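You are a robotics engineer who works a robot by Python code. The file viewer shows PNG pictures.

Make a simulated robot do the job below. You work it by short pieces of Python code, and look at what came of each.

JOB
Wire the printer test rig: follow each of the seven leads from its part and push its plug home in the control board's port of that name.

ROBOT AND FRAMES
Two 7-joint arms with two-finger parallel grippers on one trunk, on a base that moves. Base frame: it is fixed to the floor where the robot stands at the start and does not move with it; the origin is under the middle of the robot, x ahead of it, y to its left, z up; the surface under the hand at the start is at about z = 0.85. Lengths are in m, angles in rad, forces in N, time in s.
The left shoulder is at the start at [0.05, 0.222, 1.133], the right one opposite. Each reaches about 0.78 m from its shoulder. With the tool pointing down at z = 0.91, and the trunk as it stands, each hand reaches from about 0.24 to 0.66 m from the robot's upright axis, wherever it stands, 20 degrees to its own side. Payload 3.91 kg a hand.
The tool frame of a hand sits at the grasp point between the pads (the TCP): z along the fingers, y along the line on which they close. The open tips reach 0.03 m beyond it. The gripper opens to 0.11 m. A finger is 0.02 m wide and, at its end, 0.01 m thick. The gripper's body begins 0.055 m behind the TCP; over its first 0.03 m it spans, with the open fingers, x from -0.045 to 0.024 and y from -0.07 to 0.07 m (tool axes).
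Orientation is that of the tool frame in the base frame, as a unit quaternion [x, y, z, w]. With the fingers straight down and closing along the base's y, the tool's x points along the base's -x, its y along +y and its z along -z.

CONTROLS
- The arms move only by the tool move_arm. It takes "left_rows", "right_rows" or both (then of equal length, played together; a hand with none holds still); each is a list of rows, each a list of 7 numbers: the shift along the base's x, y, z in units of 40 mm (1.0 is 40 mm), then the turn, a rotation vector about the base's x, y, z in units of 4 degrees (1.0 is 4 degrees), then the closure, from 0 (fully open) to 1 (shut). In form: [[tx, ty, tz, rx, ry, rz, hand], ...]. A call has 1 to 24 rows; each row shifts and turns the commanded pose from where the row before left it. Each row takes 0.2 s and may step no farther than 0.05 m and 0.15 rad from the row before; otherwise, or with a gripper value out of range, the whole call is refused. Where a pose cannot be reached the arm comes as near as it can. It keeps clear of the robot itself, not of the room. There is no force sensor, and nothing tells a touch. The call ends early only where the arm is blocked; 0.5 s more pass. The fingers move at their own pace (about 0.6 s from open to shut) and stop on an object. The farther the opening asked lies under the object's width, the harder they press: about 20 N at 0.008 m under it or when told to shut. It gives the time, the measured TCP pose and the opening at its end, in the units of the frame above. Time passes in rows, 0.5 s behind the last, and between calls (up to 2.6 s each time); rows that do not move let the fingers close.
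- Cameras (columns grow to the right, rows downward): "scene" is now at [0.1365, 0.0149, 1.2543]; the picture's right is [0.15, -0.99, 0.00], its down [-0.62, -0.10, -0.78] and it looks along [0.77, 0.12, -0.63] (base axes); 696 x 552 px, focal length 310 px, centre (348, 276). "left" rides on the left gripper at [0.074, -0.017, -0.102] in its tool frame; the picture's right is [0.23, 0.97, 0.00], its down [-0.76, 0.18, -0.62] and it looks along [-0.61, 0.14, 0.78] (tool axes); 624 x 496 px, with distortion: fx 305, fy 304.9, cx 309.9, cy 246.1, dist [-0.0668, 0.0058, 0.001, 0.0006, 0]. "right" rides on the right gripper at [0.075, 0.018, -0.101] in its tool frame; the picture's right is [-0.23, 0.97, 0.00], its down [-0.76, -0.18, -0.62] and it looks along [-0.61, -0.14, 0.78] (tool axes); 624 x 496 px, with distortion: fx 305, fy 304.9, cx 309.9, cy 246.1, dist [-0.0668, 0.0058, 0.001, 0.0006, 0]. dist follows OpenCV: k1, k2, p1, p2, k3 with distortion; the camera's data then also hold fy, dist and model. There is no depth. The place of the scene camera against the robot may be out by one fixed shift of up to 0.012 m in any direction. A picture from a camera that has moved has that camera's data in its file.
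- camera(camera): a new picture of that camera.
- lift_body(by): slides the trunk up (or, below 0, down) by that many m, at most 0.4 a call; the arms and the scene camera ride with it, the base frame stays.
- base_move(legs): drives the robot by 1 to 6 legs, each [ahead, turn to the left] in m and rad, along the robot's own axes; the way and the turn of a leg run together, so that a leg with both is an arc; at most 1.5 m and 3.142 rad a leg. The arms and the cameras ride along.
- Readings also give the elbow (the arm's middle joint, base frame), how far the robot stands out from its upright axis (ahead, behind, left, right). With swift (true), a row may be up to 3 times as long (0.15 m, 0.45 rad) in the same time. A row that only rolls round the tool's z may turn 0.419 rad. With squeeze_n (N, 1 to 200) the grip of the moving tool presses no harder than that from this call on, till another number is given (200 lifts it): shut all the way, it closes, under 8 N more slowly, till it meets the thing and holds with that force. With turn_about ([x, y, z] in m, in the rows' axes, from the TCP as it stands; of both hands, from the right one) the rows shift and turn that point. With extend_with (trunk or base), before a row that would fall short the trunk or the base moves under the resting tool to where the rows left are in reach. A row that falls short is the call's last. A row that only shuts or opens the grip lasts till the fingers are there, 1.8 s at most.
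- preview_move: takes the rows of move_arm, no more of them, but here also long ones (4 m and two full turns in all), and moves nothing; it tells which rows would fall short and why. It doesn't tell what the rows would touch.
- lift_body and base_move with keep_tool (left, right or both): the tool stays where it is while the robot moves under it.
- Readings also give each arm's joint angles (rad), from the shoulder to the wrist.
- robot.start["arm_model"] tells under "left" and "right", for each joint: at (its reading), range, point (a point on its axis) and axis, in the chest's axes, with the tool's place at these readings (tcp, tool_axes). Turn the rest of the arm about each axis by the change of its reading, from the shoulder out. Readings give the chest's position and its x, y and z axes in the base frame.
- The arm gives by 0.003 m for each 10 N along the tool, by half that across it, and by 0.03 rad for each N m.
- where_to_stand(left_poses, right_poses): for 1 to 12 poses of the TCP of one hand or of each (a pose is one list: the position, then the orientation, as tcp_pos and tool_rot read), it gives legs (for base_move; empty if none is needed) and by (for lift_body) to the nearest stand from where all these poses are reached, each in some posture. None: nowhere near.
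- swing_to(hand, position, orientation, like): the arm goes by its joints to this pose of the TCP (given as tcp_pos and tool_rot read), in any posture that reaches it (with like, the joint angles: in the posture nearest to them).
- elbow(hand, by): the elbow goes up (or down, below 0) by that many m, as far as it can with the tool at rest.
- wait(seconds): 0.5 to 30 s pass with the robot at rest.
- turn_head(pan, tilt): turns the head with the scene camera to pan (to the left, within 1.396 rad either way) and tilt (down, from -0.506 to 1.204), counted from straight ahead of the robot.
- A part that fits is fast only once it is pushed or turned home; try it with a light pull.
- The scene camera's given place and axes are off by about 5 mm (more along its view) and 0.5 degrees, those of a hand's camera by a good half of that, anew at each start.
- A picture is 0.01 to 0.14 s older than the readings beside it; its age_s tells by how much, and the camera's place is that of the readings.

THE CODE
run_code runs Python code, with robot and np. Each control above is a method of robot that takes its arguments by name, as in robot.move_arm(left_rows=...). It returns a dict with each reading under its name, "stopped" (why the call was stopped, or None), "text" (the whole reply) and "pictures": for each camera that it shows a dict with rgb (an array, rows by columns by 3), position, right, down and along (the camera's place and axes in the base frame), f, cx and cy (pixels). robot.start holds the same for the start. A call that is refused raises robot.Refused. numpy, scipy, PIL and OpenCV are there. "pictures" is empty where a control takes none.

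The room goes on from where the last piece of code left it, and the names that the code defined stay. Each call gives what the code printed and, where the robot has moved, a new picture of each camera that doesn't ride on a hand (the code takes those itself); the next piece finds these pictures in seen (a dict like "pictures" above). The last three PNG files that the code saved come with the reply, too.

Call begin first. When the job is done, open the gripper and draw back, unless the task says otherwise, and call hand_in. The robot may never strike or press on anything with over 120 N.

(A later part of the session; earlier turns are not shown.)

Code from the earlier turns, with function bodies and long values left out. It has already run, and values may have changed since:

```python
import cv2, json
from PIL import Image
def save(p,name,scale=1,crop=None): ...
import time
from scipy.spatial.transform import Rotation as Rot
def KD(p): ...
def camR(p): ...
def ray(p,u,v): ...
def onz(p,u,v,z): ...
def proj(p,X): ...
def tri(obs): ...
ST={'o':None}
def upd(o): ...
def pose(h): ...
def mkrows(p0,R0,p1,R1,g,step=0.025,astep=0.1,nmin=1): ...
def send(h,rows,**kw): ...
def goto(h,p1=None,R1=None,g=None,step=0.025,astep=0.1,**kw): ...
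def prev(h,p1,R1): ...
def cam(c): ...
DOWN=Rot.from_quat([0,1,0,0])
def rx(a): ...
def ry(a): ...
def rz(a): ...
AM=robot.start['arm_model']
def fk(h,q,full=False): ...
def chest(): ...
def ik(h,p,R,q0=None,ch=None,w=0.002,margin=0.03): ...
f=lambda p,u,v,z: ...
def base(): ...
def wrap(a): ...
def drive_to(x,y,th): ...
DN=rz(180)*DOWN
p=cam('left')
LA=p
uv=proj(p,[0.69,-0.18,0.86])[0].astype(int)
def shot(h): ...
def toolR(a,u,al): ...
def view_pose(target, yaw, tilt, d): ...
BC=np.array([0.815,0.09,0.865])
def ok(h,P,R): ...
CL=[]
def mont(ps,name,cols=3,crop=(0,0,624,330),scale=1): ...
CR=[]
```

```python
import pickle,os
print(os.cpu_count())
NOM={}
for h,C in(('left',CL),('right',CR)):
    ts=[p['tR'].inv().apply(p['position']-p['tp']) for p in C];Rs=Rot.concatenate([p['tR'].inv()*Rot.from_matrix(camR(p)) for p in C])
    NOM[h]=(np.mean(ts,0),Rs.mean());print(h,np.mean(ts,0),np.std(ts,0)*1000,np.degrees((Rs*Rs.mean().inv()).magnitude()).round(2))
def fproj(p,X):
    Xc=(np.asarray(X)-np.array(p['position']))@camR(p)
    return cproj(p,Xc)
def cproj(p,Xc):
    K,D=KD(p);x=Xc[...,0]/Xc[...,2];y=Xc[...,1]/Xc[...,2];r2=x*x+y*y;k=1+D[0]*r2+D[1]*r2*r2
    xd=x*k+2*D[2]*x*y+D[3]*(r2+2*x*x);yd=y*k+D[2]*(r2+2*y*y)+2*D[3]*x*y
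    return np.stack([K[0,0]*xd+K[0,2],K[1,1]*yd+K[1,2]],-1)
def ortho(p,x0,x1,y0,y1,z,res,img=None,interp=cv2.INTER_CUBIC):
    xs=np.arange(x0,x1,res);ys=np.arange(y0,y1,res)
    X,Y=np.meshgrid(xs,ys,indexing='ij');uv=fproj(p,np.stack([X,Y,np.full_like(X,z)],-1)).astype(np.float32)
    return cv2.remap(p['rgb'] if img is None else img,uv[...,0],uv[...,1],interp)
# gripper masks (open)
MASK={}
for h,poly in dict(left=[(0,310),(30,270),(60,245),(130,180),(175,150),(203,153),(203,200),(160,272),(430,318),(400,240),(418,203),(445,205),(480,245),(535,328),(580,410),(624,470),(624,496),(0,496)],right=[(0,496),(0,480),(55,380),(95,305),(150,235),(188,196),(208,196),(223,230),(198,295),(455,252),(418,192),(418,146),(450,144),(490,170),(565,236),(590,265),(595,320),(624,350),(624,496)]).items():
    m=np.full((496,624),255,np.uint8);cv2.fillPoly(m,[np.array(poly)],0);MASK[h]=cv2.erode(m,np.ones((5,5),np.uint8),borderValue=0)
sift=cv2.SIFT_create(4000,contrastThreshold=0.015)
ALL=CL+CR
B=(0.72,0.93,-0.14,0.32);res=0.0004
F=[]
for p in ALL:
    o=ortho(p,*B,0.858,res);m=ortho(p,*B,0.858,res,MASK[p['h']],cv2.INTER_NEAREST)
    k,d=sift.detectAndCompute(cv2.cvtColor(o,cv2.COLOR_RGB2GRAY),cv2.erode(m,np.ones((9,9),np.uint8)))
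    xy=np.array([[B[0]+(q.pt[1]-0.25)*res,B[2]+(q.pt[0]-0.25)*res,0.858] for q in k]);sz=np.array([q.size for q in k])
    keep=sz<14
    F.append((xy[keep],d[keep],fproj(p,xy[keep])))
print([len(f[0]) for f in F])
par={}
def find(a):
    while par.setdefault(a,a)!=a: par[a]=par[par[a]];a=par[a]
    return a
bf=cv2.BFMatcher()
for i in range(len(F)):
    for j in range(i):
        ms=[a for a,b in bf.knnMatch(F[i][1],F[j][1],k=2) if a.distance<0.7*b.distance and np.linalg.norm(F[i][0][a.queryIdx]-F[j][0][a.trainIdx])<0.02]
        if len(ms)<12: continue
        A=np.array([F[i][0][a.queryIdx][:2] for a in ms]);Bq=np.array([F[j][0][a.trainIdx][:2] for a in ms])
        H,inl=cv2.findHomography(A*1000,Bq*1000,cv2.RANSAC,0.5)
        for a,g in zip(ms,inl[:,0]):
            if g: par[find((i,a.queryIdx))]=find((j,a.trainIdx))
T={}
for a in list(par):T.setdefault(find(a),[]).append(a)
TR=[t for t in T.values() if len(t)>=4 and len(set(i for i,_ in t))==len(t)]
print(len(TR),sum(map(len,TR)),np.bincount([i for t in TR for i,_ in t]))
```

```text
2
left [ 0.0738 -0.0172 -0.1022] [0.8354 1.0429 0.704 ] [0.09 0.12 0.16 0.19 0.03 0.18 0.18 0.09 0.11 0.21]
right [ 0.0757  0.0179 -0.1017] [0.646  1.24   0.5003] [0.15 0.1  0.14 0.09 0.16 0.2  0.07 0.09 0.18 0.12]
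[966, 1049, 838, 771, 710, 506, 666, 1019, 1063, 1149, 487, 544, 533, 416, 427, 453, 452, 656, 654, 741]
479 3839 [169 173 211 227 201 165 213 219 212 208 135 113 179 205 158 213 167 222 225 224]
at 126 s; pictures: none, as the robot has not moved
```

```python
from scipy.sparse import lil_matrix
oi=np.array([i for t in TR for i,_ in t]);ot=np.array([k for k,t in enumerate(TR) for _ in t]);ouv=np.array([F[i][2][j] for t in TR for i,j in t])
X0=np.array([np.mean([F[i][0][j] for i,j in t],0) for t in TR])
n=len(ALL);hid=np.array([p['h']=='right' for p in ALL]).astype(int)
Pn=np.array([p['position'] for p in ALL]);Rn=Rot.from_matrix(np.array([camR(p) for p in ALL]))
def unpack(x): return x[:12].reshape(2,6),x[12:12+6*n].reshape(n,6),x[12+6*n:].reshape(-1,3)
def cams(x):
    M,Dv,X=unpack(x)
    P=Pn+Rn.apply(M[hid,:3])+Dv[:,:3];R=Rot.from_rotvec(Dv[:,3:])*Rn*Rot.from_rotvec(M[hid,3:]);return P,R
def resid(x):
    M,Dv,X=unpack(x);P,R=cams(x)
    Xc=np.einsum('nji,nj->ni',R.as_matrix()[oi],X[ot]-P[oi])
    return np.r_[((cproj(ALL[0],Xc)-ouv)/0.25).ravel(),(Dv/np.r_[[0.0008]*3,[0.002]*3]).ravel(),(M/np.r_[[0.005]*3,[0.01]*3]).ravel()]
x0=np.r_[np.zeros(12+6*n),X0.ravel()]
Sp=lil_matrix((2*len(oi)+6*n+12,len(x0)),dtype=int)
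for k,(i,t) in enumerate(zip(oi,ot)):
    for r_ in(2*k,2*k+1):
        Sp[r_,6*hid[i]:6*hid[i]+6]=1;Sp[r_,12+6*i:18+6*i]=1;Sp[r_,12+6*n+3*t:15+6*n+3*t]=1
for k in range(6*n):Sp[2*len(oi)+k,12+k]=1
for k in range(12):Sp[2*len(oi)+6*n+k,k]=1
from scipy.optimize._numdiff import approx_derivative,group_columns
import scipy.sparse as sp, scipy.sparse.linalg as spl
Sp=Sp.tocsr();grp=group_columns(Sp)
x=x0.copy()
for it in range(14):
    r_=resid(x);J=approx_derivative(resid,x,method='2-point',abs_step=1e-7,sparsity=(Sp,grp))
    w=np.ones(len(r_));e=np.hypot(r_[:2*len(oi):2],r_[1:2*len(oi):2])
    if it>1:w[:2*len(oi)]=np.repeat(1/(1+(e/2)**2),2)
    JW=sp.diags(w)@J
    x=x-spl.spsolve((J.T@JW+sp.eye(len(x))*1e-2).tocsc(),JW.T@r_)
M,Dv,X=unpack(x)
print('median px',np.median(e)*0.25)
print('mount mm/deg',M[:,:3]*1000,np.degrees(M[:,3:]))
print(np.c_[Dv[:,:3]*1000,np.degrees(Dv[:,3:])].round(2))
print(np.histogram(X[:,2],bins=np.arange(0.84,0.885,0.001)))
```

```text
median px 0.1410084454955975
mount mm/deg [[ 0.0727 -1.5809 -1.657 ]
 [-0.4761  6.1271 -3.8448]] [[-0.2417  0.0292 -0.0391]
 [ 0.3446 -0.2045  0.0456]]
[[-0.76 -1.84  0.41 -0.01 -0.02 -0.1 ]
 [ 0.81 -0.16  0.24  0.01  0.07  0.06]
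 [-0.68 -0.12 -0.49 -0.08  0.   -0.19]
 [-0.   -0.35 -0.28  0.06 -0.06  0.12]
 [-0.27  0.55  0.78 -0.02  0.13  0.08]
 [-1.07  0.62 -0.65  0.07 -0.06  0.  ]
 [ 0.42 -0.74 -0.3   0.15 -0.06 -0.12]
 [-0.09 -0.88  0.29 -0.01  0.03  0.09]
 [-0.7  -0.55  0.76 -0.1   0.21  0.08]
 [-0.65  0.75 -0.59  0.01 -0.39 -0.  ]
 [ 1.67  0.14 -0.4   0.09  0.05 -0.15]
 [ 1.09  0.78  0.95  0.04  0.13 -0.  ]
 [-0.28  0.49 -0.86  0.07  0.11 -0.09]
 [-0.79 -0.42  0.07 -0.07 -0.05 -0.09]
 [-0.24 -0.49 -1.15 -0.05 -0.17  0.14]
 [-0.26  2.49  0.79 -0.44  0.08 -0.34]
 [ 0.68 -2.19 -0.13  0.19  0.14  0.42]
 [ 0.93 -0.13  0.54 -0.04  0.    0.32]
 [ 0.54  1.55  0.17  0.11 -0.01 -0.11]
 [-0.32  0.5  -0.16  0.07 -0.17 -0.06]]
(array([  0,   0,   0,   0,   0,   0,   0,   0,   0,   0,   7,   0,   0,   0,   0,   0,   0,   0,   0,   0,   1,   3, 442,  21,   2,   1,   0,   0,
         0,   0,   0,   0,   0,   1,   0,   1,   0,   0,   0,   0,   0,   0,   0,   0,   0]), array([0.84 , 0.841, 0.842, 0.843, 0.844, 0.845, 0.846, 0.847, 0.848, 0.849, 0.85 , 0.851, 0.852, 0.853, 0.854, 0.855, 0.856, 0.857, 0.858, 0.859,
       0.86 , 0.861, 0.862, 0.863, 0.864, 0.865, 0.866, 0.867, 0.868, 0.869, 0.87 , 0.871, 0.872, 0.873, 0.874, 0.875, 0.876, 0.877, 0.878, 0.879,
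       0.88 , 0.881, 0.882, 0.883, 0.884, 0.885]))
at 126 s; pictures: none, as the robot has not moved
```

```python
Pc,Rc=cams(x)
def withpose(p,P,R):
    q=dict(p);q['position']=np.array(P);m=R.as_matrix();q['right'],q['down'],q['along']=m[:,0],m[:,1],m[:,2];return q
AC=[withpose(p,Pc[i],Rc[i]) for i,p in enumerate(ALL)]
MOUNT={}
for k,h in enumerate(('left','right')):
    t,R=NOM[h];MOUNT[h]=(t+R.apply(M[k,:3]),R*Rot.from_rotvec(M[k,3:]));print(h,MOUNT[h][0])
MOFF={'left':M[0].copy(),'right':M[1].copy()}
good=np.abs(X[:,2]-0.8625)<0.001
print('plane',np.linalg.lstsq(np.c_[X[good,:2]-[0.82,0.09],np.ones(good.sum())],X[good,2],rcond=None)[0])
def stack(ps,B,z,res):
    ims=[];ms=[]
    for p in ps:
        ims.append(ortho(p,*B,z,res).astype(np.float32));ms.append(ortho(p,*B,z,res,MASK[p['h']],cv2.INTER_NEAREST)>0)
    ims=np.array(ims);ims[~np.array(ms)]=np.nan;return ims
import warnings;warnings.filterwarnings('ignore')
rows=[]
for z in (0.8625,0.870,0.872,0.874,0.876,0.878):
    s=stack(AC[:10],(0.795,0.83,-0.04,0.225),z,0.0002);m=np.nanmedian(s,0);rows.append(m)
Image.fromarray(np.nan_to_num(np.vstack(rows)).clip(0,255).astype(np.uint8)).save('o.png')
```

```text
left [ 0.076  -0.0177 -0.1025]
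right [ 0.0734  0.0169 -0.1085]
plane [ 0.0005 -0.0003  0.8626]
at 126 s; pictures: o.png
```

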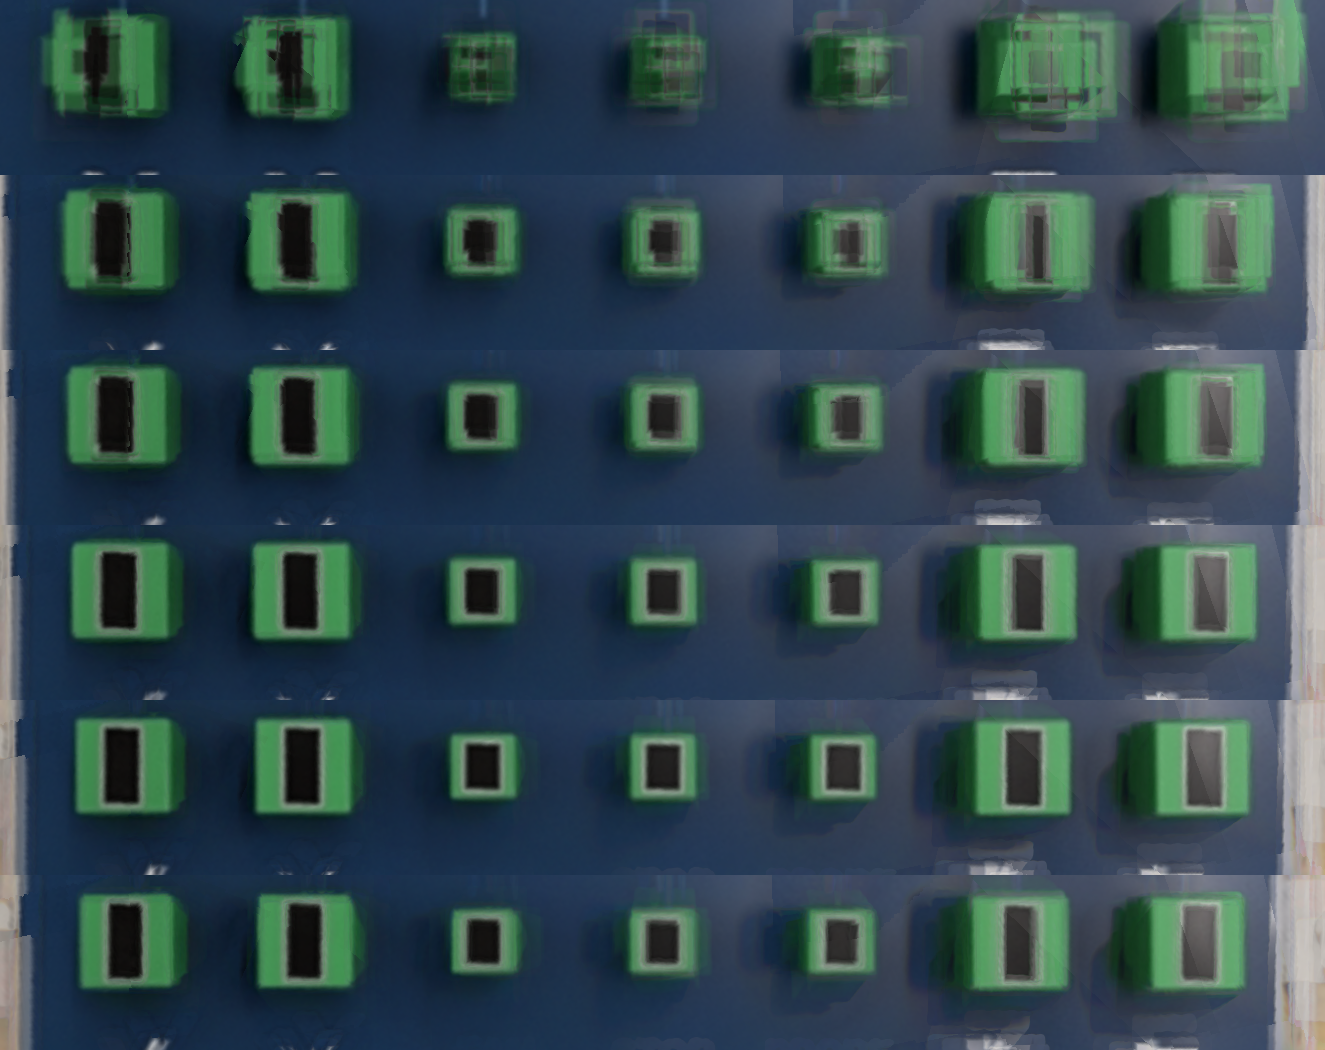

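```python
names=['Y','X','FAN','STOP','PROBE','Z','E'];BIG={'Y':1,'X':1,'Z':1,'E':1,'FAN':0,'STOP':0,'PROBE':0}
PORT={}
for k,nm in enumerate(names):
    yc=-0.0157+k*0.036;xc=0.808
    best=[]
    for z in np.arange(0.874,0.8781,0.00025):
        hw=0.009 if BIG[nm] else 0.006
        s=stack(AC,(xc-hw,xc+hw,yc-hw,yc+hw),z,0.0002);g=s[...,1]-s[...,0]
        g=g[np.isfinite(g).all((1,2))];g=(g-g.mean((1,2),keepdims=True))/g.std((1,2),keepdims=True)
        best.append((np.median(np.abs(g-np.median(g,0)).mean((1,2))),z))
    z=min(best)[1]
    s=stack(AC,(xc-0.012,xc+0.012,yc-0.012,yc+0.012),0.8758,0.0001);m=np.nanmedian(s,0)[...,1]
    th=(m[110:130,110:130].mean()+np.percentile(m,90))/2
    nlab,lab=cv2.connectedComponents((m<th).astype(np.uint8));ii,jj=np.nonzero(lab==lab[120,120])
    PORT[nm]=np.array([xc-0.012+ii.mean()*1e-4,yc-0.012+jj.mean()*1e-4,0.8758])
    print(nm,round(z,5),PORT[nm]*1000,'size',ii.std()*12**.5/10,jj.std()*12**.5/10)
pp=np.array([PORT[n_] for n_ in names]);print(np.polyfit(pp[:,1],pp[:,0],1),np.diff(pp[:,1]))
# plug crops
ims=[]
for p in AC[:10]+[LA]:
    for c in ([0.681,0.1547,0.857],[0.6835,0.0213,0.857]):
        u,v=fproj(p,np.array(c)).round().astype(int)
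        if 20<u<604 and 15<v<330 and MASK['left'][v,u]:
            ims.append(cv2.resize(cv2.getRectSubPix(p['rgb'],(70,70),(float(u),float(v))),None,fx=5,fy=5,interpolation=cv2.INTER_CUBIC))
while len(ims)%4:ims.append(ims[0]*0)
Image.fromarray(np.vstack([np.hstack(ims[i:i+4]) for i in range(0,len(ims),4)])).save('o.png')
```

```text
Y 0.876 [808.0195 -15.8274 875.8   ] size 14.752461368225335 6.6554266266305735
X 0.876 [808.1009  20.3166 875.8   ] size 14.823422381270763 6.675799610377231
FAN 0.876 [808.1922  56.4056 875.8   ] size 8.600387786652293 6.452355519130924
STOP 0.87625 [808.2825  92.5479 875.8   ] size 8.509296909186919 6.350250420449685
PROBE 0.87625 [808.3619 128.6259 875.8   ] size 8.618092110690927 6.451530240135517
Z 0.87575 [808.5717 164.7714 875.8   ] size 14.887649413158218 6.7687641230178
E 0.876 [808.6465 200.7702 875.8   ] size 15.10113144312649 6.907231735151399
[0.003 0.808] [0.0361 0.0361 0.0361 0.0361 0.0361 0.036 ]
at 126 s; pictures: o.png
```

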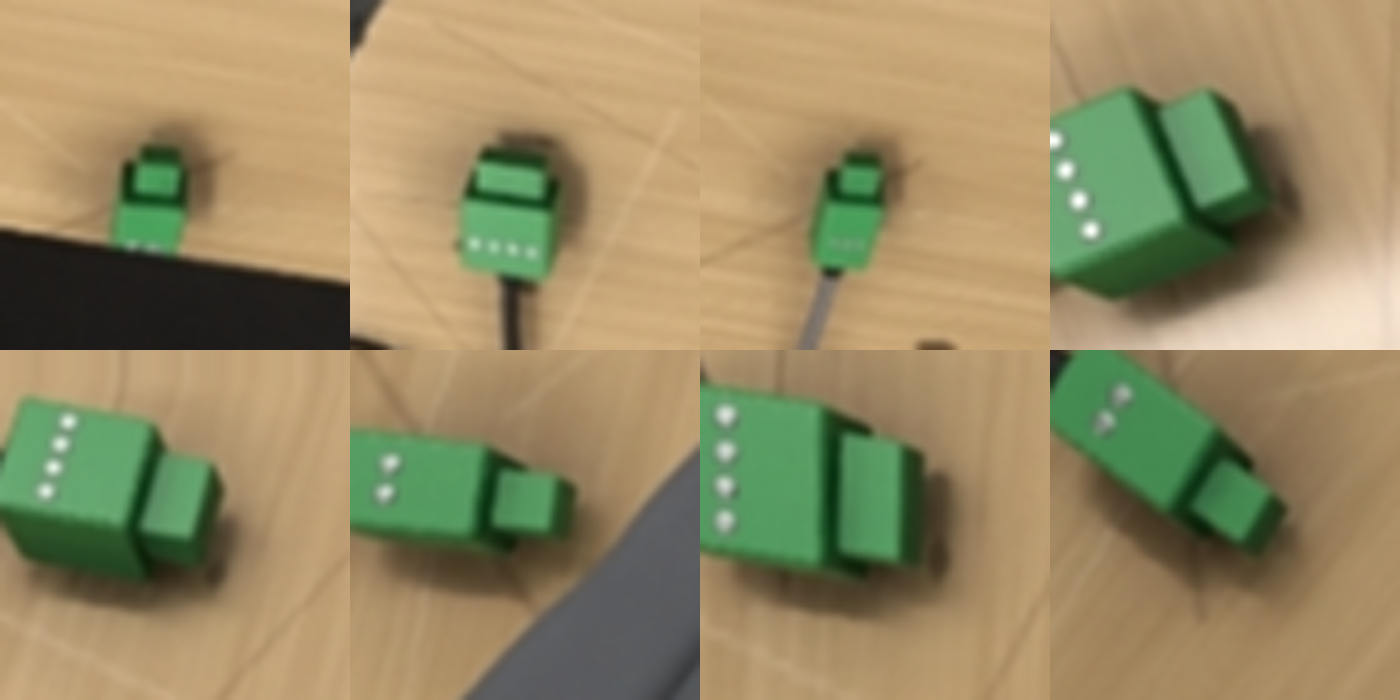

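```python
def feat(rgb): r=rgb.astype(np.float32);return r[...,1]-(r[...,0]+r[...,2])/2
SS=3
class Roi:
    def __init__(s,p,c,half,mask=None):
        u,v=np.round(fproj(p,np.array(c))).astype(int)
        s.u0,s.u1,s.v0,s.v1=max(0,u-half),min(p['rgb'].shape[1],u+half),max(0,v-half),min(p['rgb'].shape[0],v+half)
        us=s.u0+(np.arange((s.u1-s.u0)*SS)+0.5)/SS-0.5;vs=s.v0+(np.arange((s.v1-s.v0)*SS)+0.5)/SS-0.5
        U,V=np.meshgrid(us,vs);K,D=KD(p)
        nn=cv2.undistortPoints(np.stack([U,V],-1).reshape(-1,1,2),K,D)[:,0]
        s.d=(np.c_[nn,np.ones(len(nn))]@camR(p).T).astype(np.float32);s.o=np.array(p['position']);s.shape=U.shape;s.p=p
        s.f=feat(p['rgb'][s.v0:s.v1,s.u0:s.u1]);s.blur=1.1 if p.get('h')=='right' else 0.6
        s.m=np.ones(s.f.shape,bool) if mask is None else mask[s.v0:s.v1,s.u0:s.u1]>0
def boxes(dim):
    L,W,H,l,w,h,dz=dim   # origin: middle of the body's front face; x to the nose, z to the screws
    return [((-L,-W/2,-H/2),(0,W/2,H/2)),((0,-w/2,dz-h/2),(l,w/2,dz+h/2))]
def cast(roi,items):
    # items: (P,R,lo,hi); gives face ids
    best=np.full(len(roi.d),1e9,np.float32);fid=np.full(len(roi.d),-1,np.int16)
    for k,(P,Rm,lo,hi) in enumerate(items):
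        o=((roi.o-P)@Rm).astype(np.float32);d=Rm.T.astype(np.float32)@roi.d.T;inv=1/d
        t1=(np.array(lo,np.float32)-o)[:,None]*inv;t2=(np.array(hi,np.float32)-o)[:,None]*inv
        tn=np.minimum(t1,t2);tf=np.maximum(t1,t2).min(0);t=tn.max(0)
        hit=np.nonzero((t<tf)&(t<best)&(t>0))[0]
        best[hit]=t[hit];fid[hit]=3*k+tn[:,hit].argmax(0)
    return fid.reshape(roi.shape)
def cover(roi,fid,nf):
    out=[]
    for k in range(nf):
        c=cv2.resize((fid==k).astype(np.float32),roi.f.shape[::-1],interpolation=cv2.INTER_AREA)
        out.append(cv2.GaussianBlur(c,(0,0),roi.blur))
    return np.stack(out,-1)
def roires(roi,items,ret=False):
    C=cover(roi,cast(roi,items),3*len(items));A=np.c_[C[roi.m],1-C[roi.m].sum(-1)];y=roi.f[roi.m]
    pri=np.r_[np.full(A.shape[1]-1,50.),0];lam=0.5
    c=np.linalg.solve(A.T@A+lam*np.eye(A.shape[1]),A.T@y+lam*pri)
    return A@c-y
def gn(fun,x0,steps,iters=12,hub=15):
    x=np.array(x0,float);steps=np.array(steps,float)
    cost=lambda r:np.sum(np.where(np.abs(r)<hub,r*r,2*hub*np.abs(r)-hub*hub))
    r=fun(x);c=cost(r)
    for it in range(iters):
        J=np.stack([(fun(x+np.eye(len(x))[k]*steps[k])-fun(x-np.eye(len(x))[k]*steps[k]))/2 for k in range(len(x))],1)
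        w=np.minimum(1,hub/np.maximum(np.abs(r),1e-6));H=J.T@(J*w[:,None])
        dx=-np.linalg.solve(H+1e-4*np.trace(H)/len(x)*np.eye(len(x)),J.T@(w*r))*steps
        cand=[(cost(fun(x+a*dx)),a) for a in(0.5,1,2,4)];cn,a=min(cand)
        if cn>=c*(1-1e-4):break
        x=x+a*dx;r=fun(x);c=cn
    return x,np.sqrt(np.mean(r*r))
def plugitems(P,R,dim): return [(np.array(P),R.as_matrix(),lo,hi) for lo,hi in boxes(dim)]
def drawbox(img,p,items,off,sc,col=(255,0,255)):
    for P,Rm,lo,hi in items:
        V=np.array([[(lo,hi)[i][0],(lo,hi)[j][1],(lo,hi)[k][2]] for i in(0,1) for j in(0,1) for k in(0,1)])@Rm.T+P
        uv=(fproj(p,V)-off+0.5)*sc-0.5
        for a in range(8):
            for b in(1,2,4):
                if not a&b: cv2.line(img,tuple((uv[a]*16).astype(int)),tuple((uv[a|b]*16).astype(int)),col,1,cv2.LINE_AA,4)
def over(roi,items,sc=5):
    im=cv2.resize(roi.p['rgb'][roi.v0:roi.v1,roi.u0:roi.u1],None,fx=sc,fy=sc,interpolation=cv2.INTER_CUBIC).copy()
    drawbox(im,roi.p,items,np.array([roi.u0,roi.v0]),sc);return im
def tile(ims,name,cols=4):
    Hh=max(i.shape[0] for i in ims);Ww=max(i.shape[1] for i in ims);cols=min(cols,len(ims))
    ims=[np.pad(i,((0,Hh-i.shape[0]),(0,Ww-i.shape[1]),(0,0))) for i in ims]
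    while len(ims)%cols:ims.append(ims[0]*0)
    Image.fromarray(np.vstack([np.hstack(ims[i:i+cols]) for i in range(0,len(ims),cols)])).save(name)
DIM={};ims=[]
t0=time.time()
for big,c,d0 in((1,[0.676,0.1547,0.857],[.019,.018,.013,.009,.014,.006,0]),(0,[0.678,0.0213,0.857],[.019,.011,.013,.009,.008,.006,0])):
    rois=[]
    for p in AC:
        u,v=fproj(p,np.array(c)).round().astype(int)
        if 25<u<600 and 15<v<330 and MASK[p['h']][v,u]: rois.append(Roi(p,c,38,MASK[p['h']]))
    fun=lambda x:np.concatenate([roires(r_,plugitems(x[:3],Rot.from_euler('xyz',x[3:6]),x[6:])) for r_ in rois])
    x,e=gn(fun,np.r_[c[0]+0.007,c[1],0.857,0,0,0,d0],[2e-4]*3+[0.015]*3+[3e-4]*7,25)
    print(len(rois),x[:3]*1000,np.degrees(x[3:6]),x[6:]*1000,e,time.time()-t0);DIM[big]=x[6:]
    ims+=[over(r_,plugitems(x[:3],Rot.from_euler('xyz',x[3:6]),x[6:]),4) for r_ in rois[1:5]]
tile(ims,'o.png')
```

```text
8 [677.0856 157.5252 856.5593] [0.663  0.9629 1.326 ] [19.9164 18.6989 10.1547  7.9336 13.8031  4.819   0.1162] 4.692589639159099 27.5353045463562
8 [679.407   24.0803 856.6714] [-1.2404  1.0062  4.3699] [19.7291 12.6153  9.9175  7.9668  7.802   4.7737 -0.0877] 3.3987985859008862 48.363444089889526
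at 126 s; pictures: o.png
```

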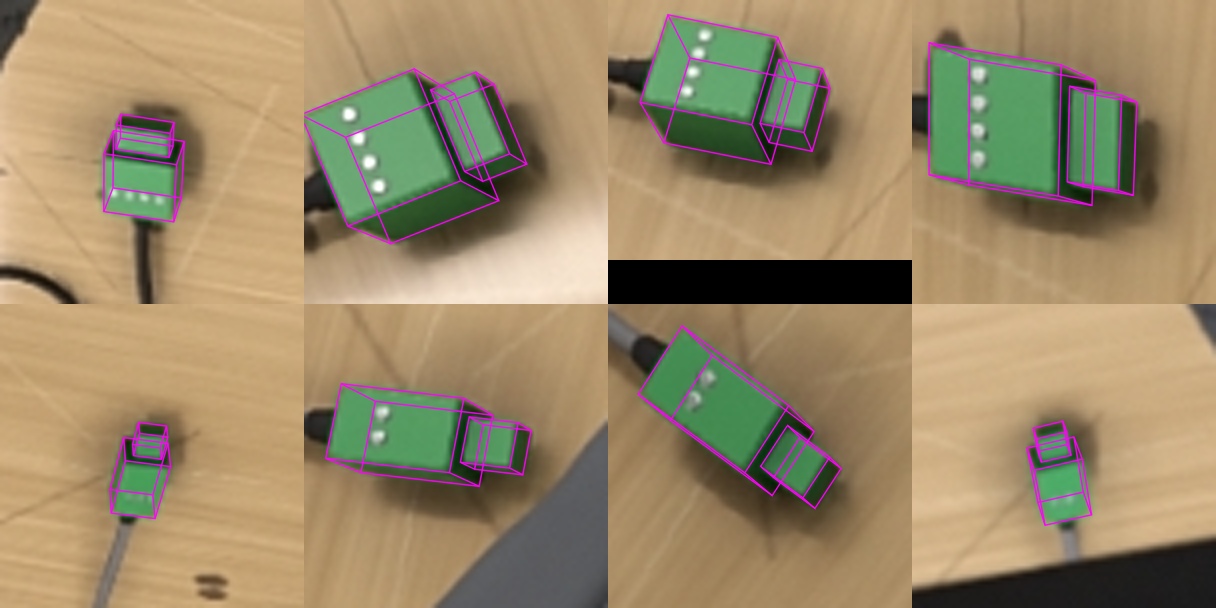

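```python
DIM={1:np.array([.020,.019,.0106,.008,.014,.005,0]),0:np.array([.020,.013,.0106,.008,.008,.005,0])}
def toolcam(p):
    t,R=MOUNT[p['h']];return withpose(p,t,R)
ims=[]
for h,p,cs in(('left',CL[8],[(185,180),(425,225)]),('right',CR[4],[(200,218),(436,170)])):
    q=toolcam(p)
    items=[(np.zeros(3),np.eye(3),(-.01,s*.0551,0.0),(.01,s*.0651,.03)) for s in(-1,1)]
    for u,v in cs:
        im=cv2.resize(p['rgb'][v-35:v+35,u-35:u+35],None,fx=8,fy=8,interpolation=cv2.INTER_CUBIC);im=(255*(im/255.)**0.6).astype(np.uint8)
        drawbox(im,q,items,np.array([u-35,v-35]),8);ims.append(im)
tile(ims,'o.png',2)
```

```text
at 126 s; pictures: o.png
```

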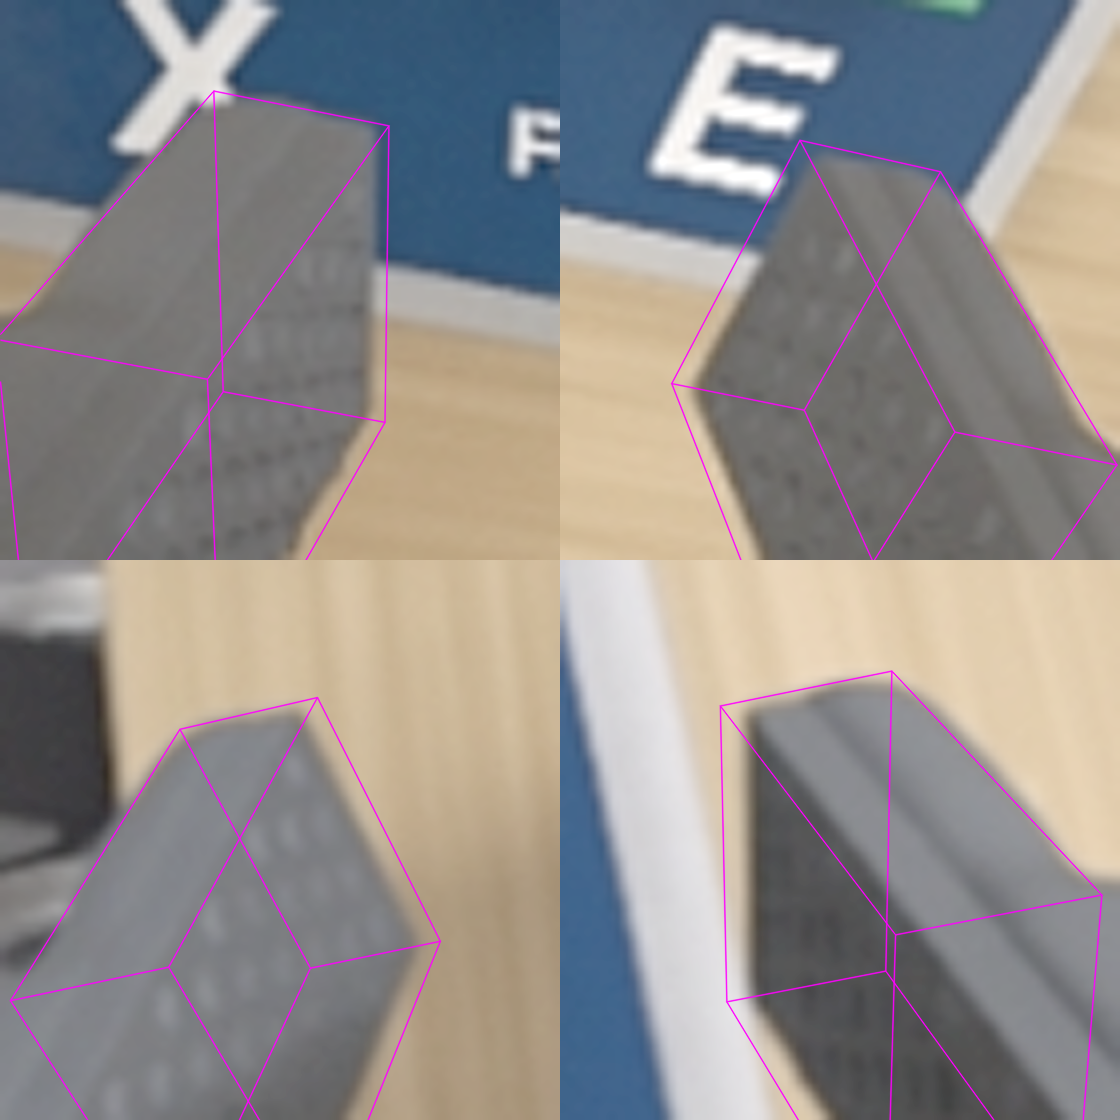

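```python
ZT=0.8505;AL=32
PLUG0=dict(FAN=(0.675,-0.228,15),Y=(0.70,-0.151,10),PROBE=(0.679,0.024,4),E=(0.677,0.1575,1),X=(0.695,0.287,5),STOP=(0.686,0.351,-5),Z=(0.647,0.49,0))
def tool_in_plug(al=AL,xs=-0.0095,clear=0.001):
    R=toolR([1,0,0],[0,0,1],al);zs=-0.0055+clear+0.01*np.sin(np.radians(al))
    return np.array([xs,0,zs])-R.apply([0,0,0.03]),R
def port_R(h):
    a=np.array([0,0,-1.]);u=np.array([0,1. if h=='right' else -1.,0]);return rz(-0.17)*Rot.from_matrix(np.array([a,np.cross(u,a),u]).T)
tp_,tR_=tool_in_plug()
def poses_for(h,nm):
    x_,y_,yw=PLUG0[nm];Rg=rz(yw);Pg=np.array([x_,y_,ZT+.0055]);Ri=port_R(h)
    return (Pg+Rg.apply(tp_),Rg*tR_),(PORT[nm]+Ri.apply(tp_),Ri*tR_)
# fast fk / ik
AMn={h:dict(a=np.array(AM[h]['axis'])/np.linalg.norm(AM[h]['axis'],axis=1)[:,None],c=np.array(AM[h]['point']),at=np.array(AM[h]['at']),T=Rot.from_matrix(np.array(AM[h]['tool_axes']).T).as_matrix(),tcp=np.array(AM[h]['tcp']),rg=np.array(AM[h]['range'])) for h in AM}
def fkj(h,q):
    m=AMn[h];R=np.eye(3);t=np.zeros(3);A=np.zeros((7,3));C=np.zeros((7,3))
    for i in range(7):
        A[i]=R@m['a'][i];C[i]=R@m['c'][i]+t
        Ri=cv2.Rodrigues(m['a'][i]*(q[i]-m['at'][i]))[0];t=R@(m['c'][i]-Ri@m['c'][i])+t;R=R@Ri
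    p=R@m['tcp']+t;return p,R@m['T'],np.r_[np.cross(A,p-C).T,0.2*A.T],C
def ikf(h,P,R,ch,q0,n=60):
    cp,cR=ch;pl=cR.inv().apply(P-cp);Rl=(cR.inv()*R).as_matrix();rg=AMn[h]['rg'];q=np.array(q0,float);mid=rg.mean(1);hw=(rg[:,1]-rg[:,0])/2
    for it in range(n):
        p,Rm,J,C=fkj(h,q);e=np.r_[pl-p,0.2*cv2.Rodrigues(Rl@Rm.T)[0][:,0]]
        Ji=J.T@np.linalg.inv(J@J.T+1e-4*np.eye(6));g=-((q-mid)/hw)**7*0.15*(it<n-8)
        dq=Ji@e+(np.eye(7)-Ji@J)@g;q=np.clip(q+dq/max(1,np.abs(dq).max()/0.3),rg[:,0],rg[:,1])
    return q,np.linalg.norm(e),np.min(hw-np.abs(q-mid)),cR.apply(C[3])+cp
QG={'left':[1.8,1.0,-1.8,1.2,-1.3,1.7,0.7],'right':[1.8,1.0,-1.8,1.2,-1.3,1.7,0.7]}
QI={'left':[1.0,1.2,-1.5,1.9,-0.8,1.0,-0.5],'right':[1.0,1.2,-1.5,1.9,-0.8,1.0,-0.5]}
def score(h,nm,bx,by,th,cz):
    ch=(np.array([bx,by,cz]),rz(th));G,I=poses_for(h,nm)
    a=ikf(h,*G,ch,QG[h]);b=ikf(h,*I,ch,QI[h]);return a,b
for h,nms in(('left',['FAN','Y','PROBE','E','X']),('right',['PROBE','E','X','STOP','Z'])):
  for nm in nms:
    for bx in(1.2474,1.18):
      for th in ((180,160) if h=='left' else (180,200)):
        a,b=score(h,nm,bx,0.105,th,1.17)
        print(h,nm,bx,th,'G e%.3f m%.2f'%a[1:3],a[0].round(1),'I e%.3f m%.2f'%b[1:3],b[0].round(1))
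```

```text
left FAN 1.2474 180 G e0.074 m0.00 [ 1.4  0.2 -1.8  0.  -1.2  1.9  0.1] I e0.000 m0.85 [ 1.   0.8 -1.3  1.7 -1.   0.8 -1.2]
left FAN 1.2474 160 G e0.022 m0.00 [ 1.3  0.6 -1.8  0.  -1.2  1.9 -0. ] I e0.000 m0.56 [ 0.8  1.4 -1.3  2.  -0.8  0.6 -1.4]
left FAN 1.18 180 G e0.020 m0.00 [ 1.4  0.3 -1.8  0.  -1.3  1.9  0. ] I e0.000 m0.57 [ 0.9  1.  -1.4  1.9 -1.1  0.7 -1.1]
left FAN 1.18 160 G e0.000 m0.27 [ 1.4  1.1 -1.8  0.9 -1.2  1.7  0.4] I e0.000 m0.32 [ 0.7  1.5 -1.4  2.2 -0.8  0.4 -1.5]
left Y 1.2474 180 G e0.045 m0.01 [ 1.4  0.1 -1.8  0.  -1.2  1.9  0.1] I e0.000 m0.90 [ 0.9  1.  -1.3  1.6 -0.9  0.9 -1.4]
left Y 1.2474 160 G e0.000 m0.23 [ 1.4  0.8 -1.9  0.6 -1.1  1.8  0.3] I e0.000 m0.63 [ 0.8  1.5 -1.4  1.9 -0.5  0.7 -1.8]
left Y 1.18 180 G e0.000 m0.22 [ 1.4  0.4 -1.9  0.6 -1.1  1.8  0.4] I e0.000 m0.62 [ 0.9  1.1 -1.3  1.9 -0.9  0.8 -1.4]
left Y 1.18 160 G e0.000 m0.34 [ 1.4  1.1 -1.8  1.2 -1.2  1.7  0.6] I e0.000 m0.40 [ 0.8  1.7 -1.5  2.1 -0.4  0.6 -1.9]
left PROBE 1.2474 180 G e0.072 m0.23 [ 1.4 -0.  -1.8  0.3 -1.2  1.8  0.5] I e0.000 m0.87 [ 1.   0.7 -1.4  1.6 -1.2  0.7 -1. ]
left PROBE 1.2474 160 G e0.006 m0.00 [ 1.4  0.2 -1.7  0.  -1.2  1.9  0.3] I e0.000 m0.55 [ 0.9  1.2 -1.3  2.  -1.1  0.5 -1. ]
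left PROBE 1.18 180 G e0.018 m0.00 [ 1.4 -0.2 -1.8  0.  -1.2  1.9  0.3] I e0.000 m0.59 [ 1.   0.8 -1.5  1.9 -1.4  0.6 -0.8]
left PROBE 1.18 160 G e0.000 m0.36 [ 1.4  0.6 -1.8  1.  -1.1  1.6  0.8] I e0.000 m0.32 [ 0.9  1.3 -1.5  2.2 -1.4  0.3 -0.7]
left E 1.2474 180 G e0.096 m0.21 [ 1.4 -0.2 -1.8  0.4 -1.1  1.6  0.6] I e0.000 m0.86 [ 1.1  0.5 -1.4  1.6 -1.3  0.6 -0.9]
left E 1.2474 160 G e0.042 m0.24 [ 1.4  0.1 -1.7  0.3 -1.1  1.8  0.6] I e0.000 m0.61 [ 1.   1.  -1.4  1.9 -1.4  0.4 -0.7]
left E 1.18 180 G e0.058 m0.00 [ 1.4 -0.4 -1.8  0.  -1.1  1.8  0.5] I e0.000 m0.67 [ 1.1  0.6 -1.5  1.8 -1.6  0.5 -0.6]
left E 1.18 160 G e0.000 m0.28 [ 1.4  0.2 -1.8  0.5 -1.1  1.7  0.7] I e0.000 m0.37 [ 0.9  1.  -1.5  2.1 -2.   0.4 -0.2]
left X 1.2474 180 G e0.151 m0.00 [ 1.4 -0.4 -1.7  0.  -1.1  1.7  0.7] I e0.000 m0.87 [ 1.   0.9 -1.3  1.6 -1.   0.9 -1.3]
left X 1.2474 160 G e0.076 m0.30 [ 1.4 -0.1 -1.7  0.3 -1.   1.7  0.8] I e0.000 m0.59 [ 0.8  1.5 -1.3  1.9 -0.6  0.6 -1.6]
left X 1.18 180 G e0.137 m0.12 [ 1.4 -0.3 -1.7  0.3 -1.1  1.6  0.9] I e0.000 m0.59 [ 0.9  1.1 -1.3  1.9 -1.   0.7 -1.3]
left X 1.18 160 G e0.031 m0.00 [ 1.4 -0.3 -1.7  0.  -1.1  1.8  0.7] I e0.000 m0.35 [ 0.7  1.6 -1.4  2.2 -0.5  0.5 -1.7]
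right PROBE 1.2474 180 G e0.121 m0.00 [ 1.4 -0.4 -1.8  0.  -1.1  1.8  0.4] I e0.000 m0.85 [ 1.   0.8 -1.3  1.7 -1.1  0.8 -1.1]
right PROBE 1.2474 200 G e0.054 m0.24 [ 1.4  0.1 -1.7  0.3 -1.1  1.8  0.6] I e0.000 m0.55 [ 0.8  1.3 -1.3  2.  -0.9  0.5 -1.3]
right PROBE 1.18 180 G e0.071 m0.00 [ 1.4 -0.4 -1.8  0.1 -1.1  1.8  0.5] I e0.000 m0.57 [ 0.9  0.9 -1.4  1.9 -1.2  0.6 -1. ]
right PROBE 1.18 200 G e0.003 m0.09 [ 1.4 -0.1 -1.7  0.1 -1.2  1.8  0.5] I e0.000 m0.31 [ 0.8  1.4 -1.4  2.2 -1.   0.3 -1.2]
right E 1.2474 180 G e0.081 m0.23 [ 1.4 -0.1 -1.8  0.3 -1.2  1.8  0.4] I e0.000 m0.87 [ 0.9  0.9 -1.3  1.6 -1.   0.9 -1.3]
right E 1.2474 200 G e0.017 m0.04 [ 1.4  0.1 -1.8  0.1 -1.2  1.9  0.3] I e0.000 m0.59 [ 0.8  1.5 -1.3  1.9 -0.6  0.6 -1.7]
right E 1.18 180 G e0.028 m0.00 [ 1.4 -0.3 -1.8  0.  -1.2  1.9  0.3] I e0.000 m0.59 [ 0.9  1.1 -1.3  1.9 -1.   0.7 -1.3]
right E 1.18 200 G e0.000 m0.34 [ 1.5  0.5 -1.8  0.9 -1.1  1.7  0.7] I e0.000 m0.36 [ 0.8  1.6 -1.5  2.2 -0.5  0.5 -1.8]
right X 1.2474 180 G e0.048 m0.17 [ 1.4  0.1 -1.8  0.3 -1.3  1.8  0.2] I e0.000 m0.89 [ 1.1  0.5 -1.4  1.6 -1.3  0.7 -0.9]
right X 1.2474 200 G e0.000 m0.21 [ 1.4  0.6 -1.9  0.6 -1.2  1.8  0.3] I e0.000 m0.59 [ 1.   1.  -1.4  1.9 -1.4  0.4 -0.7]
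right X 1.18 180 G e0.000 m0.18 [ 1.4  0.1 -1.9  0.5 -1.2  1.8  0.3] I e0.000 m0.65 [ 1.1  0.6 -1.5  1.9 -1.6  0.5 -0.6]
right X 1.18 200 G e0.000 m0.33 [ 1.5  0.9 -1.9  1.2 -1.2  1.7  0.6] I e0.000 m0.36 [ 0.9  1.1 -1.5  2.2 -1.9  0.4 -0.2]
right STOP 1.2474 180 G e0.056 m0.01 [ 1.4  0.1 -1.8  0.  -1.3  1.9  0.1] I e0.000 m0.86 [ 1.   0.7 -1.4  1.7 -1.2  0.7 -1.1]
right STOP 1.2474 200 G e0.000 m0.17 [ 1.4  0.6 -1.8  0.4 -1.2  1.8  0.2] I e0.000 m0.55 [ 0.9  1.2 -1.3  2.  -1.1  0.5 -1.1]
right STOP 1.18 180 G e0.000 m0.15 [ 1.4  0.2 -1.8  0.3 -1.2  1.9  0.2] I e0.000 m0.58 [ 1.   0.8 -1.4  1.9 -1.3  0.6 -0.9]
right STOP 1.18 200 G e0.000 m0.31 [ 1.4  1.  -1.8  1.1 -1.2  1.7  0.5] I e0.000 m0.31 [ 0.8  1.3 -1.4  2.2 -1.4  0.3 -0.8]
right Z 1.2474 180 G e0.103 m0.00 [ 1.4  0.2 -1.8  0.  -1.3  1.8 -0.2] I e0.000 m0.85 [ 1.   0.9 -1.3  1.7 -1.   0.8 -1.2]
right Z 1.2474 200 G e0.052 m0.02 [ 1.3  0.7 -1.9  0.1 -1.2  1.8 -0.3] I e0.000 m0.56 [ 0.8  1.4 -1.3  2.  -0.7  0.6 -1.5]
right Z 1.18 180 G e0.049 m0.00 [ 1.4  0.3 -1.9  0.  -1.3  1.9 -0.2] I e0.000 m0.57 [ 0.9  1.  -1.4  1.9 -1.1  0.7 -1.1]
right Z 1.18 200 G e0.000 m0.17 [ 1.3  0.8 -1.8  0.3 -1.3  1.8 -0.2] I e0.000 m0.33 [ 0.7  1.5 -1.4  2.2 -0.7  0.4 -1.6]
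at 126 s; pictures: none, as the robot has not moved
```

```python
def cshot(h):
    p=shot(h);Mo=MOFF[h];R=Rot.from_matrix(camR(p))
    return withpose(p,p['position']+R.apply(Mo[:3]),R*Rot.from_rotvec(Mo[3:]))
Rl=rz(25)*tR_
goto('left',[0.83,-0.15,0.97],rz(25)*DOWN)
if ok('left',[0.83,-0.15,0.95],Rl): goto('left',[0.83,-0.15,0.95],Rl)
a=cshot('left')
Rr=rz(-25)*tR_
goto('right',[0.83,0.36,0.97],rz(-25)*DOWN)
if ok('right',[0.83,0.36,0.95],Rr): goto('right',[0.83,0.36,0.95],Rr)
b=cshot('right');HA,HB=a,b
mont([a,b],'m.png',2,scale=1.4)
```

```text
left at [ 0.831  -0.1491  0.9701] err mm [1.  0.9 0.1] deg [ 0.07 -0.34 -0.4 ] w 0.1102
left at [ 0.8316 -0.1512  0.9508] err mm [ 1.6 -1.2  0.8] deg [-0.25  0.31 -0.05] w 0.1102
right at [0.8306 0.3584 0.9718] err mm [ 0.6 -1.6  1.8] deg [-0.31  0.19 -0.18] w 0.11
right at [0.8277 0.3608 0.9493] err mm [-2.3  0.8 -0.7] deg [-0.17 -0.16  0.34] w 0.11
at 139 s; pictures: scene, m.png
```

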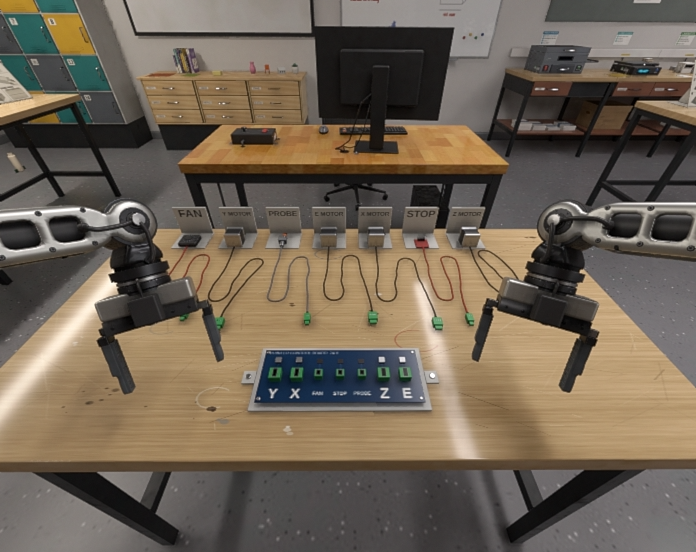

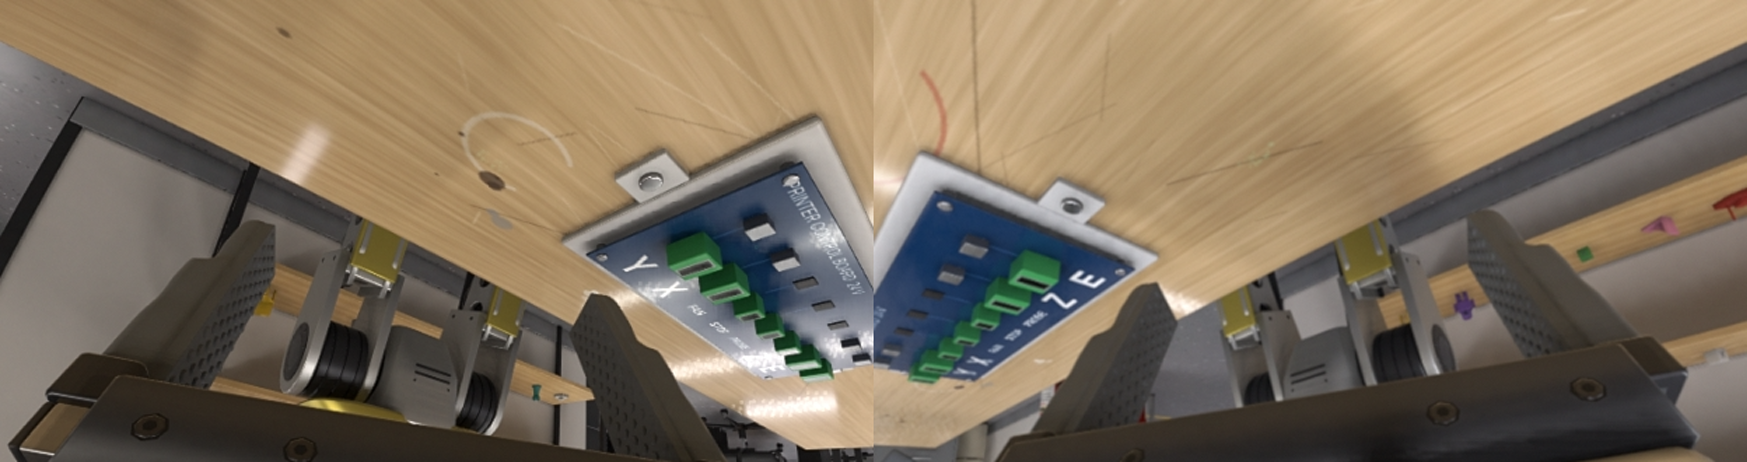

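```python
def onx(p,u,v,x):
    o,d=ray(p,u,v);return o+d*(x-o[0])/d[0]
for x_ in(1.2,1.25): print(onx(HA,293/1.4,355/1.4,x_),onx(HA,280/1.4,385/1.4,x_),onx(HB,(1445-874)/1.4,345/1.4,x_))
print('vents',tri([(HA,435/1.4,372/1.4),(HB,(1330-874)/1.4,360/1.4)]))
print('edge',onz(HA,200/1.4,155/1.4,ZT),onz(HA,500/1.4,290/1.4,ZT),onz(HB,(1500-874)/1.4,175/1.4,ZT))
for h,nms,ths in(('left',['FAN','X','Y'],(140,130)),('right',['STOP','PROBE','Z','E'],(220,230))):
  for nm in nms:
    for th in ths:
        a,b=score(h,nm,1.21,0.11,th,1.17)
        print(h,nm,th,'G e%.3f m%.2f'%a[1:3],a[0].round(1),a[3].round(2),'I e%.3f m%.2f'%b[1:3],b[0].round(1),b[3].round(2))
```

```text
[ 1.2    -0.0889  0.8638] [ 1.2    -0.095   0.9005] [1.2    0.2982 0.854 ]
[ 1.25   -0.0755  0.8495] [ 1.25   -0.0822  0.8901] [1.25   0.2847 0.8384]
vents (array([1.2282, 0.1265, 0.8183]), [array([ 0.2, -0.7]), array([0.2, 0.7])])
edge [ 0.9436 -0.2293  0.8505] [ 0.9336 -0.0283  0.8505] [0.9453 0.4188 0.8505]
left FAN 140 G e0.000 m0.32 [ 1.2  1.5 -1.7  0.9 -1.1  1.7  0.2] [ 0.82 -0.24  1.16] I e0.000 m0.29 [ 1.2  2.  -2.   2.2 -0.2  0.4 -2.1] [ 0.92 -0.31  1.2 ]
left FAN 130 G e0.000 m0.42 [ 1.   1.7 -1.9  0.9 -0.9  1.6  0.1] [ 0.8  -0.21  1.18] I e0.000 m0.29 [ 1.3  2.3 -2.2  2.2 -0.3  0.5 -2.2] [ 0.94 -0.28  1.21]
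left X 140 G e0.000 m0.40 [ 1.4  0.4 -1.7  0.7 -1.   1.6  1. ] [0.75 0.06 1.12] I e0.000 m0.35 [ 1.2  2.1 -2.1  2.2 -0.2  0.6 -2.2] [ 0.95 -0.31  1.21]
left X 130 G e0.000 m0.49 [ 1.4  0.8 -1.7  1.  -1.   1.5  1.1] [0.71 0.04 1.13] I e0.000 m0.23 [ 1.3  2.3 -2.2  2.2 -0.2  0.7 -2.2] [ 0.96 -0.28  1.22]
left Y 140 G e0.000 m0.39 [ 1.2  1.6 -1.7  1.3 -1.2  1.6  0.5] [ 0.83 -0.25  1.16] I e0.000 m0.42 [ 1.2  2.1 -2.1  2.1 -0.2  0.7 -2.2] [ 0.97 -0.32  1.21]
left Y 130 G e0.000 m0.49 [ 1.1  1.8 -1.7  1.3 -1.   1.5  0.4] [ 0.82 -0.22  1.19] I e0.000 m0.19 [ 1.2  2.4 -2.2  2.1 -0.2  0.8 -2.3] [ 0.97 -0.28  1.23]
right STOP 220 G e0.000 m0.35 [ 1.3  1.5 -1.7  1.2 -1.2  1.7  0.5] [0.81 0.45 1.16] I e0.000 m0.22 [ 1.2  1.8 -2.   2.3 -0.2  0.2 -2. ] [0.87 0.5  1.18]
right STOP 230 G e0.000 m0.45 [ 1.1  1.8 -1.7  1.3 -1.1  1.6  0.4] [0.8  0.43 1.18] I e0.000 m0.19 [ 1.4  2.1 -2.2  2.3 -0.4  0.3 -1.9] [0.89 0.49 1.18]
right PROBE 220 G e0.000 m0.37 [ 1.4  0.7 -1.8  0.9 -1.1  1.6  0.8] [0.73 0.22 1.13] I e0.000 m0.25 [ 1.2  1.9 -2.   2.3 -0.2  0.3 -2.1] [0.9  0.52 1.19]
right PROBE 230 G e0.000 m0.42 [ 1.4  1.  -1.7  1.2 -1.1  1.6  0.9] [0.71 0.24 1.14] I e0.000 m0.23 [ 1.3  2.2 -2.2  2.3 -0.3  0.4 -2.1] [0.92 0.5  1.19]
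right Z 220 G e0.000 m0.24 [ 1.2  1.3 -1.8  0.5 -1.2  1.8 -0.2] [0.79 0.42 1.13] I e0.000 m0.29 [ 1.2  2.  -2.   2.2 -0.2  0.4 -2.1] [0.93 0.53 1.2 ]
right Z 230 G e0.000 m0.34 [ 0.9  1.6 -1.8  0.6 -0.9  1.7 -0.3] [0.77 0.39 1.15] I e0.000 m0.28 [ 1.3  2.3 -2.2  2.2 -0.3  0.5 -2.2] [0.94 0.5  1.21]
right E 220 G e0.000 m0.38 [ 1.4  1.1 -1.8  1.2 -1.1  1.6  0.8] [0.75 0.34 1.14] I e0.000 m0.35 [ 1.2  2.1 -2.1  2.2 -0.2  0.6 -2.2] [0.95 0.53 1.21]
right E 230 G e0.000 m0.42 [ 1.3  1.4 -1.7  1.4 -1.1  1.6  0.8] [0.74 0.35 1.15] I e0.000 m0.22 [ 1.3  2.3 -2.2  2.2 -0.2  0.7 -2.2] [0.96 0.5  1.22]
at 139 s; pictures: none, as the robot has not moved
```

```python
goto('right',[0.86,0.36,1.04],rz(-25)*DOWN)
goto('right',[0.90,0.33,1.06],rz(-90)*DN)
goto('left',[0.83,-0.2,1.04],rz(35)*DOWN)
o=upd(robot.base_move(legs=[[0.037,0]]));print(base())
o=upd(robot.base_move(legs=[[0,float(wrap(np.radians(140)-base()[2]))]]));print(base())
upd(robot.lift_body(by=-0.04))
upd(robot.turn_head(pan=0.7,tilt=0.75))
print(ST['o']['text'])
# board reference
RES=0.00025;RB=(0.755,0.875,-0.05,0.235);ZB=0.8626;ZP=0.876
def gray(a): return a[...,0]*0.6+a[...,1]*0.4
REF={z:np.nan_to_num(np.nanmedian(stack(AC[:10],RB,z,RES),0)) for z in(ZB,ZP)}
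im=REF[ZB].clip(0,255).astype(np.uint8).copy()
m=np.zeros(im.shape[:2],np.uint8)
ix=lambda x:int(round((x-RB[0])/RES));iy=lambda y:int(round((y-RB[2])/RES))
m[ix(0.760):ix(0.772),iy(-0.02):iy(0.10)]=255;m[ix(0.828):ix(0.85),iy(-0.025):iy(0.21)]=255
pts=cv2.goodFeaturesToTrack(gray(REF[ZB]).astype(np.float32),70,0.08,20,mask=m,blockSize=15)[:,0].astype(int)
PATCH=[(ZB,j,i,18) for j,i in pts if i>=18]+[(ZP,iy(PORT[n_][1]),ix(PORT[n_][0]),34 if BIG[n_] else 22) for n_ in names]
for z,j,i,hf in PATCH:cv2.rectangle(im,(j-hf,i-hf),(j+hf,i+hf),(255,0,255),1)
Image.fromarray(im).save('o.png');print(len(PATCH))
```

```text
right at [0.8612 0.36   1.0404] err mm [1.2 0.  0.4] deg [-0.12  0.5  -0.07] w 0.11
right at [0.9    0.3309 1.0579] err mm [ 0.   0.9 -2.1] deg [ 0.08  0.24 -0.  ] w 0.11
left at [ 0.8292 -0.1989  1.0401] err mm [-0.8  1.1  0.1] deg [-0.15 -0.29  0.02] w 0.1102
[1.2099 0.104  3.137 ]
[1.2105 0.1025 2.447 ]
time_s: 153.1
left_tcp_pos: [0.6968, 0.1373, 0.999]
left_tool_rot: [0.042, 0.999, -0.001, 0.001]
left_width: 0.1102
left_joint angles: [1.826, 1.127, -1.831, 1.885, -1.475, 1.515, 1.353]
left_elbow: [0.7545, -0.1436, 1.2055]
right_tcp_pos: [1.0876, 0.5019, 1.018]
right_tool_rot: [-0.424, 0.906, 0.003, -0.001]
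right_width: 0.11
right_joint angles: [2.046, 1.059, -1.981, 2.21, -1.388, 1.442, -0.48]
right_elbow: [1.3643, 0.594, 1.2444]
trunk travel left (down, up): [-0.415, 0.068]
robot x, y, heading: [1.2105, 0.1025, 2.447]
stands out: [0.491, 0.293, 0.549, 0.539]
chest position: [1.211, 0.1039, 1.1745]
chest axes: [[-0.7673, 0.6413, 0.0], [-0.6413, -0.7673, 0.0], [0.0, 0.0, 1.0]]
head pan, tilt: [0.698, 0.75]
55
at 153 s; pictures: scene, o.png
```

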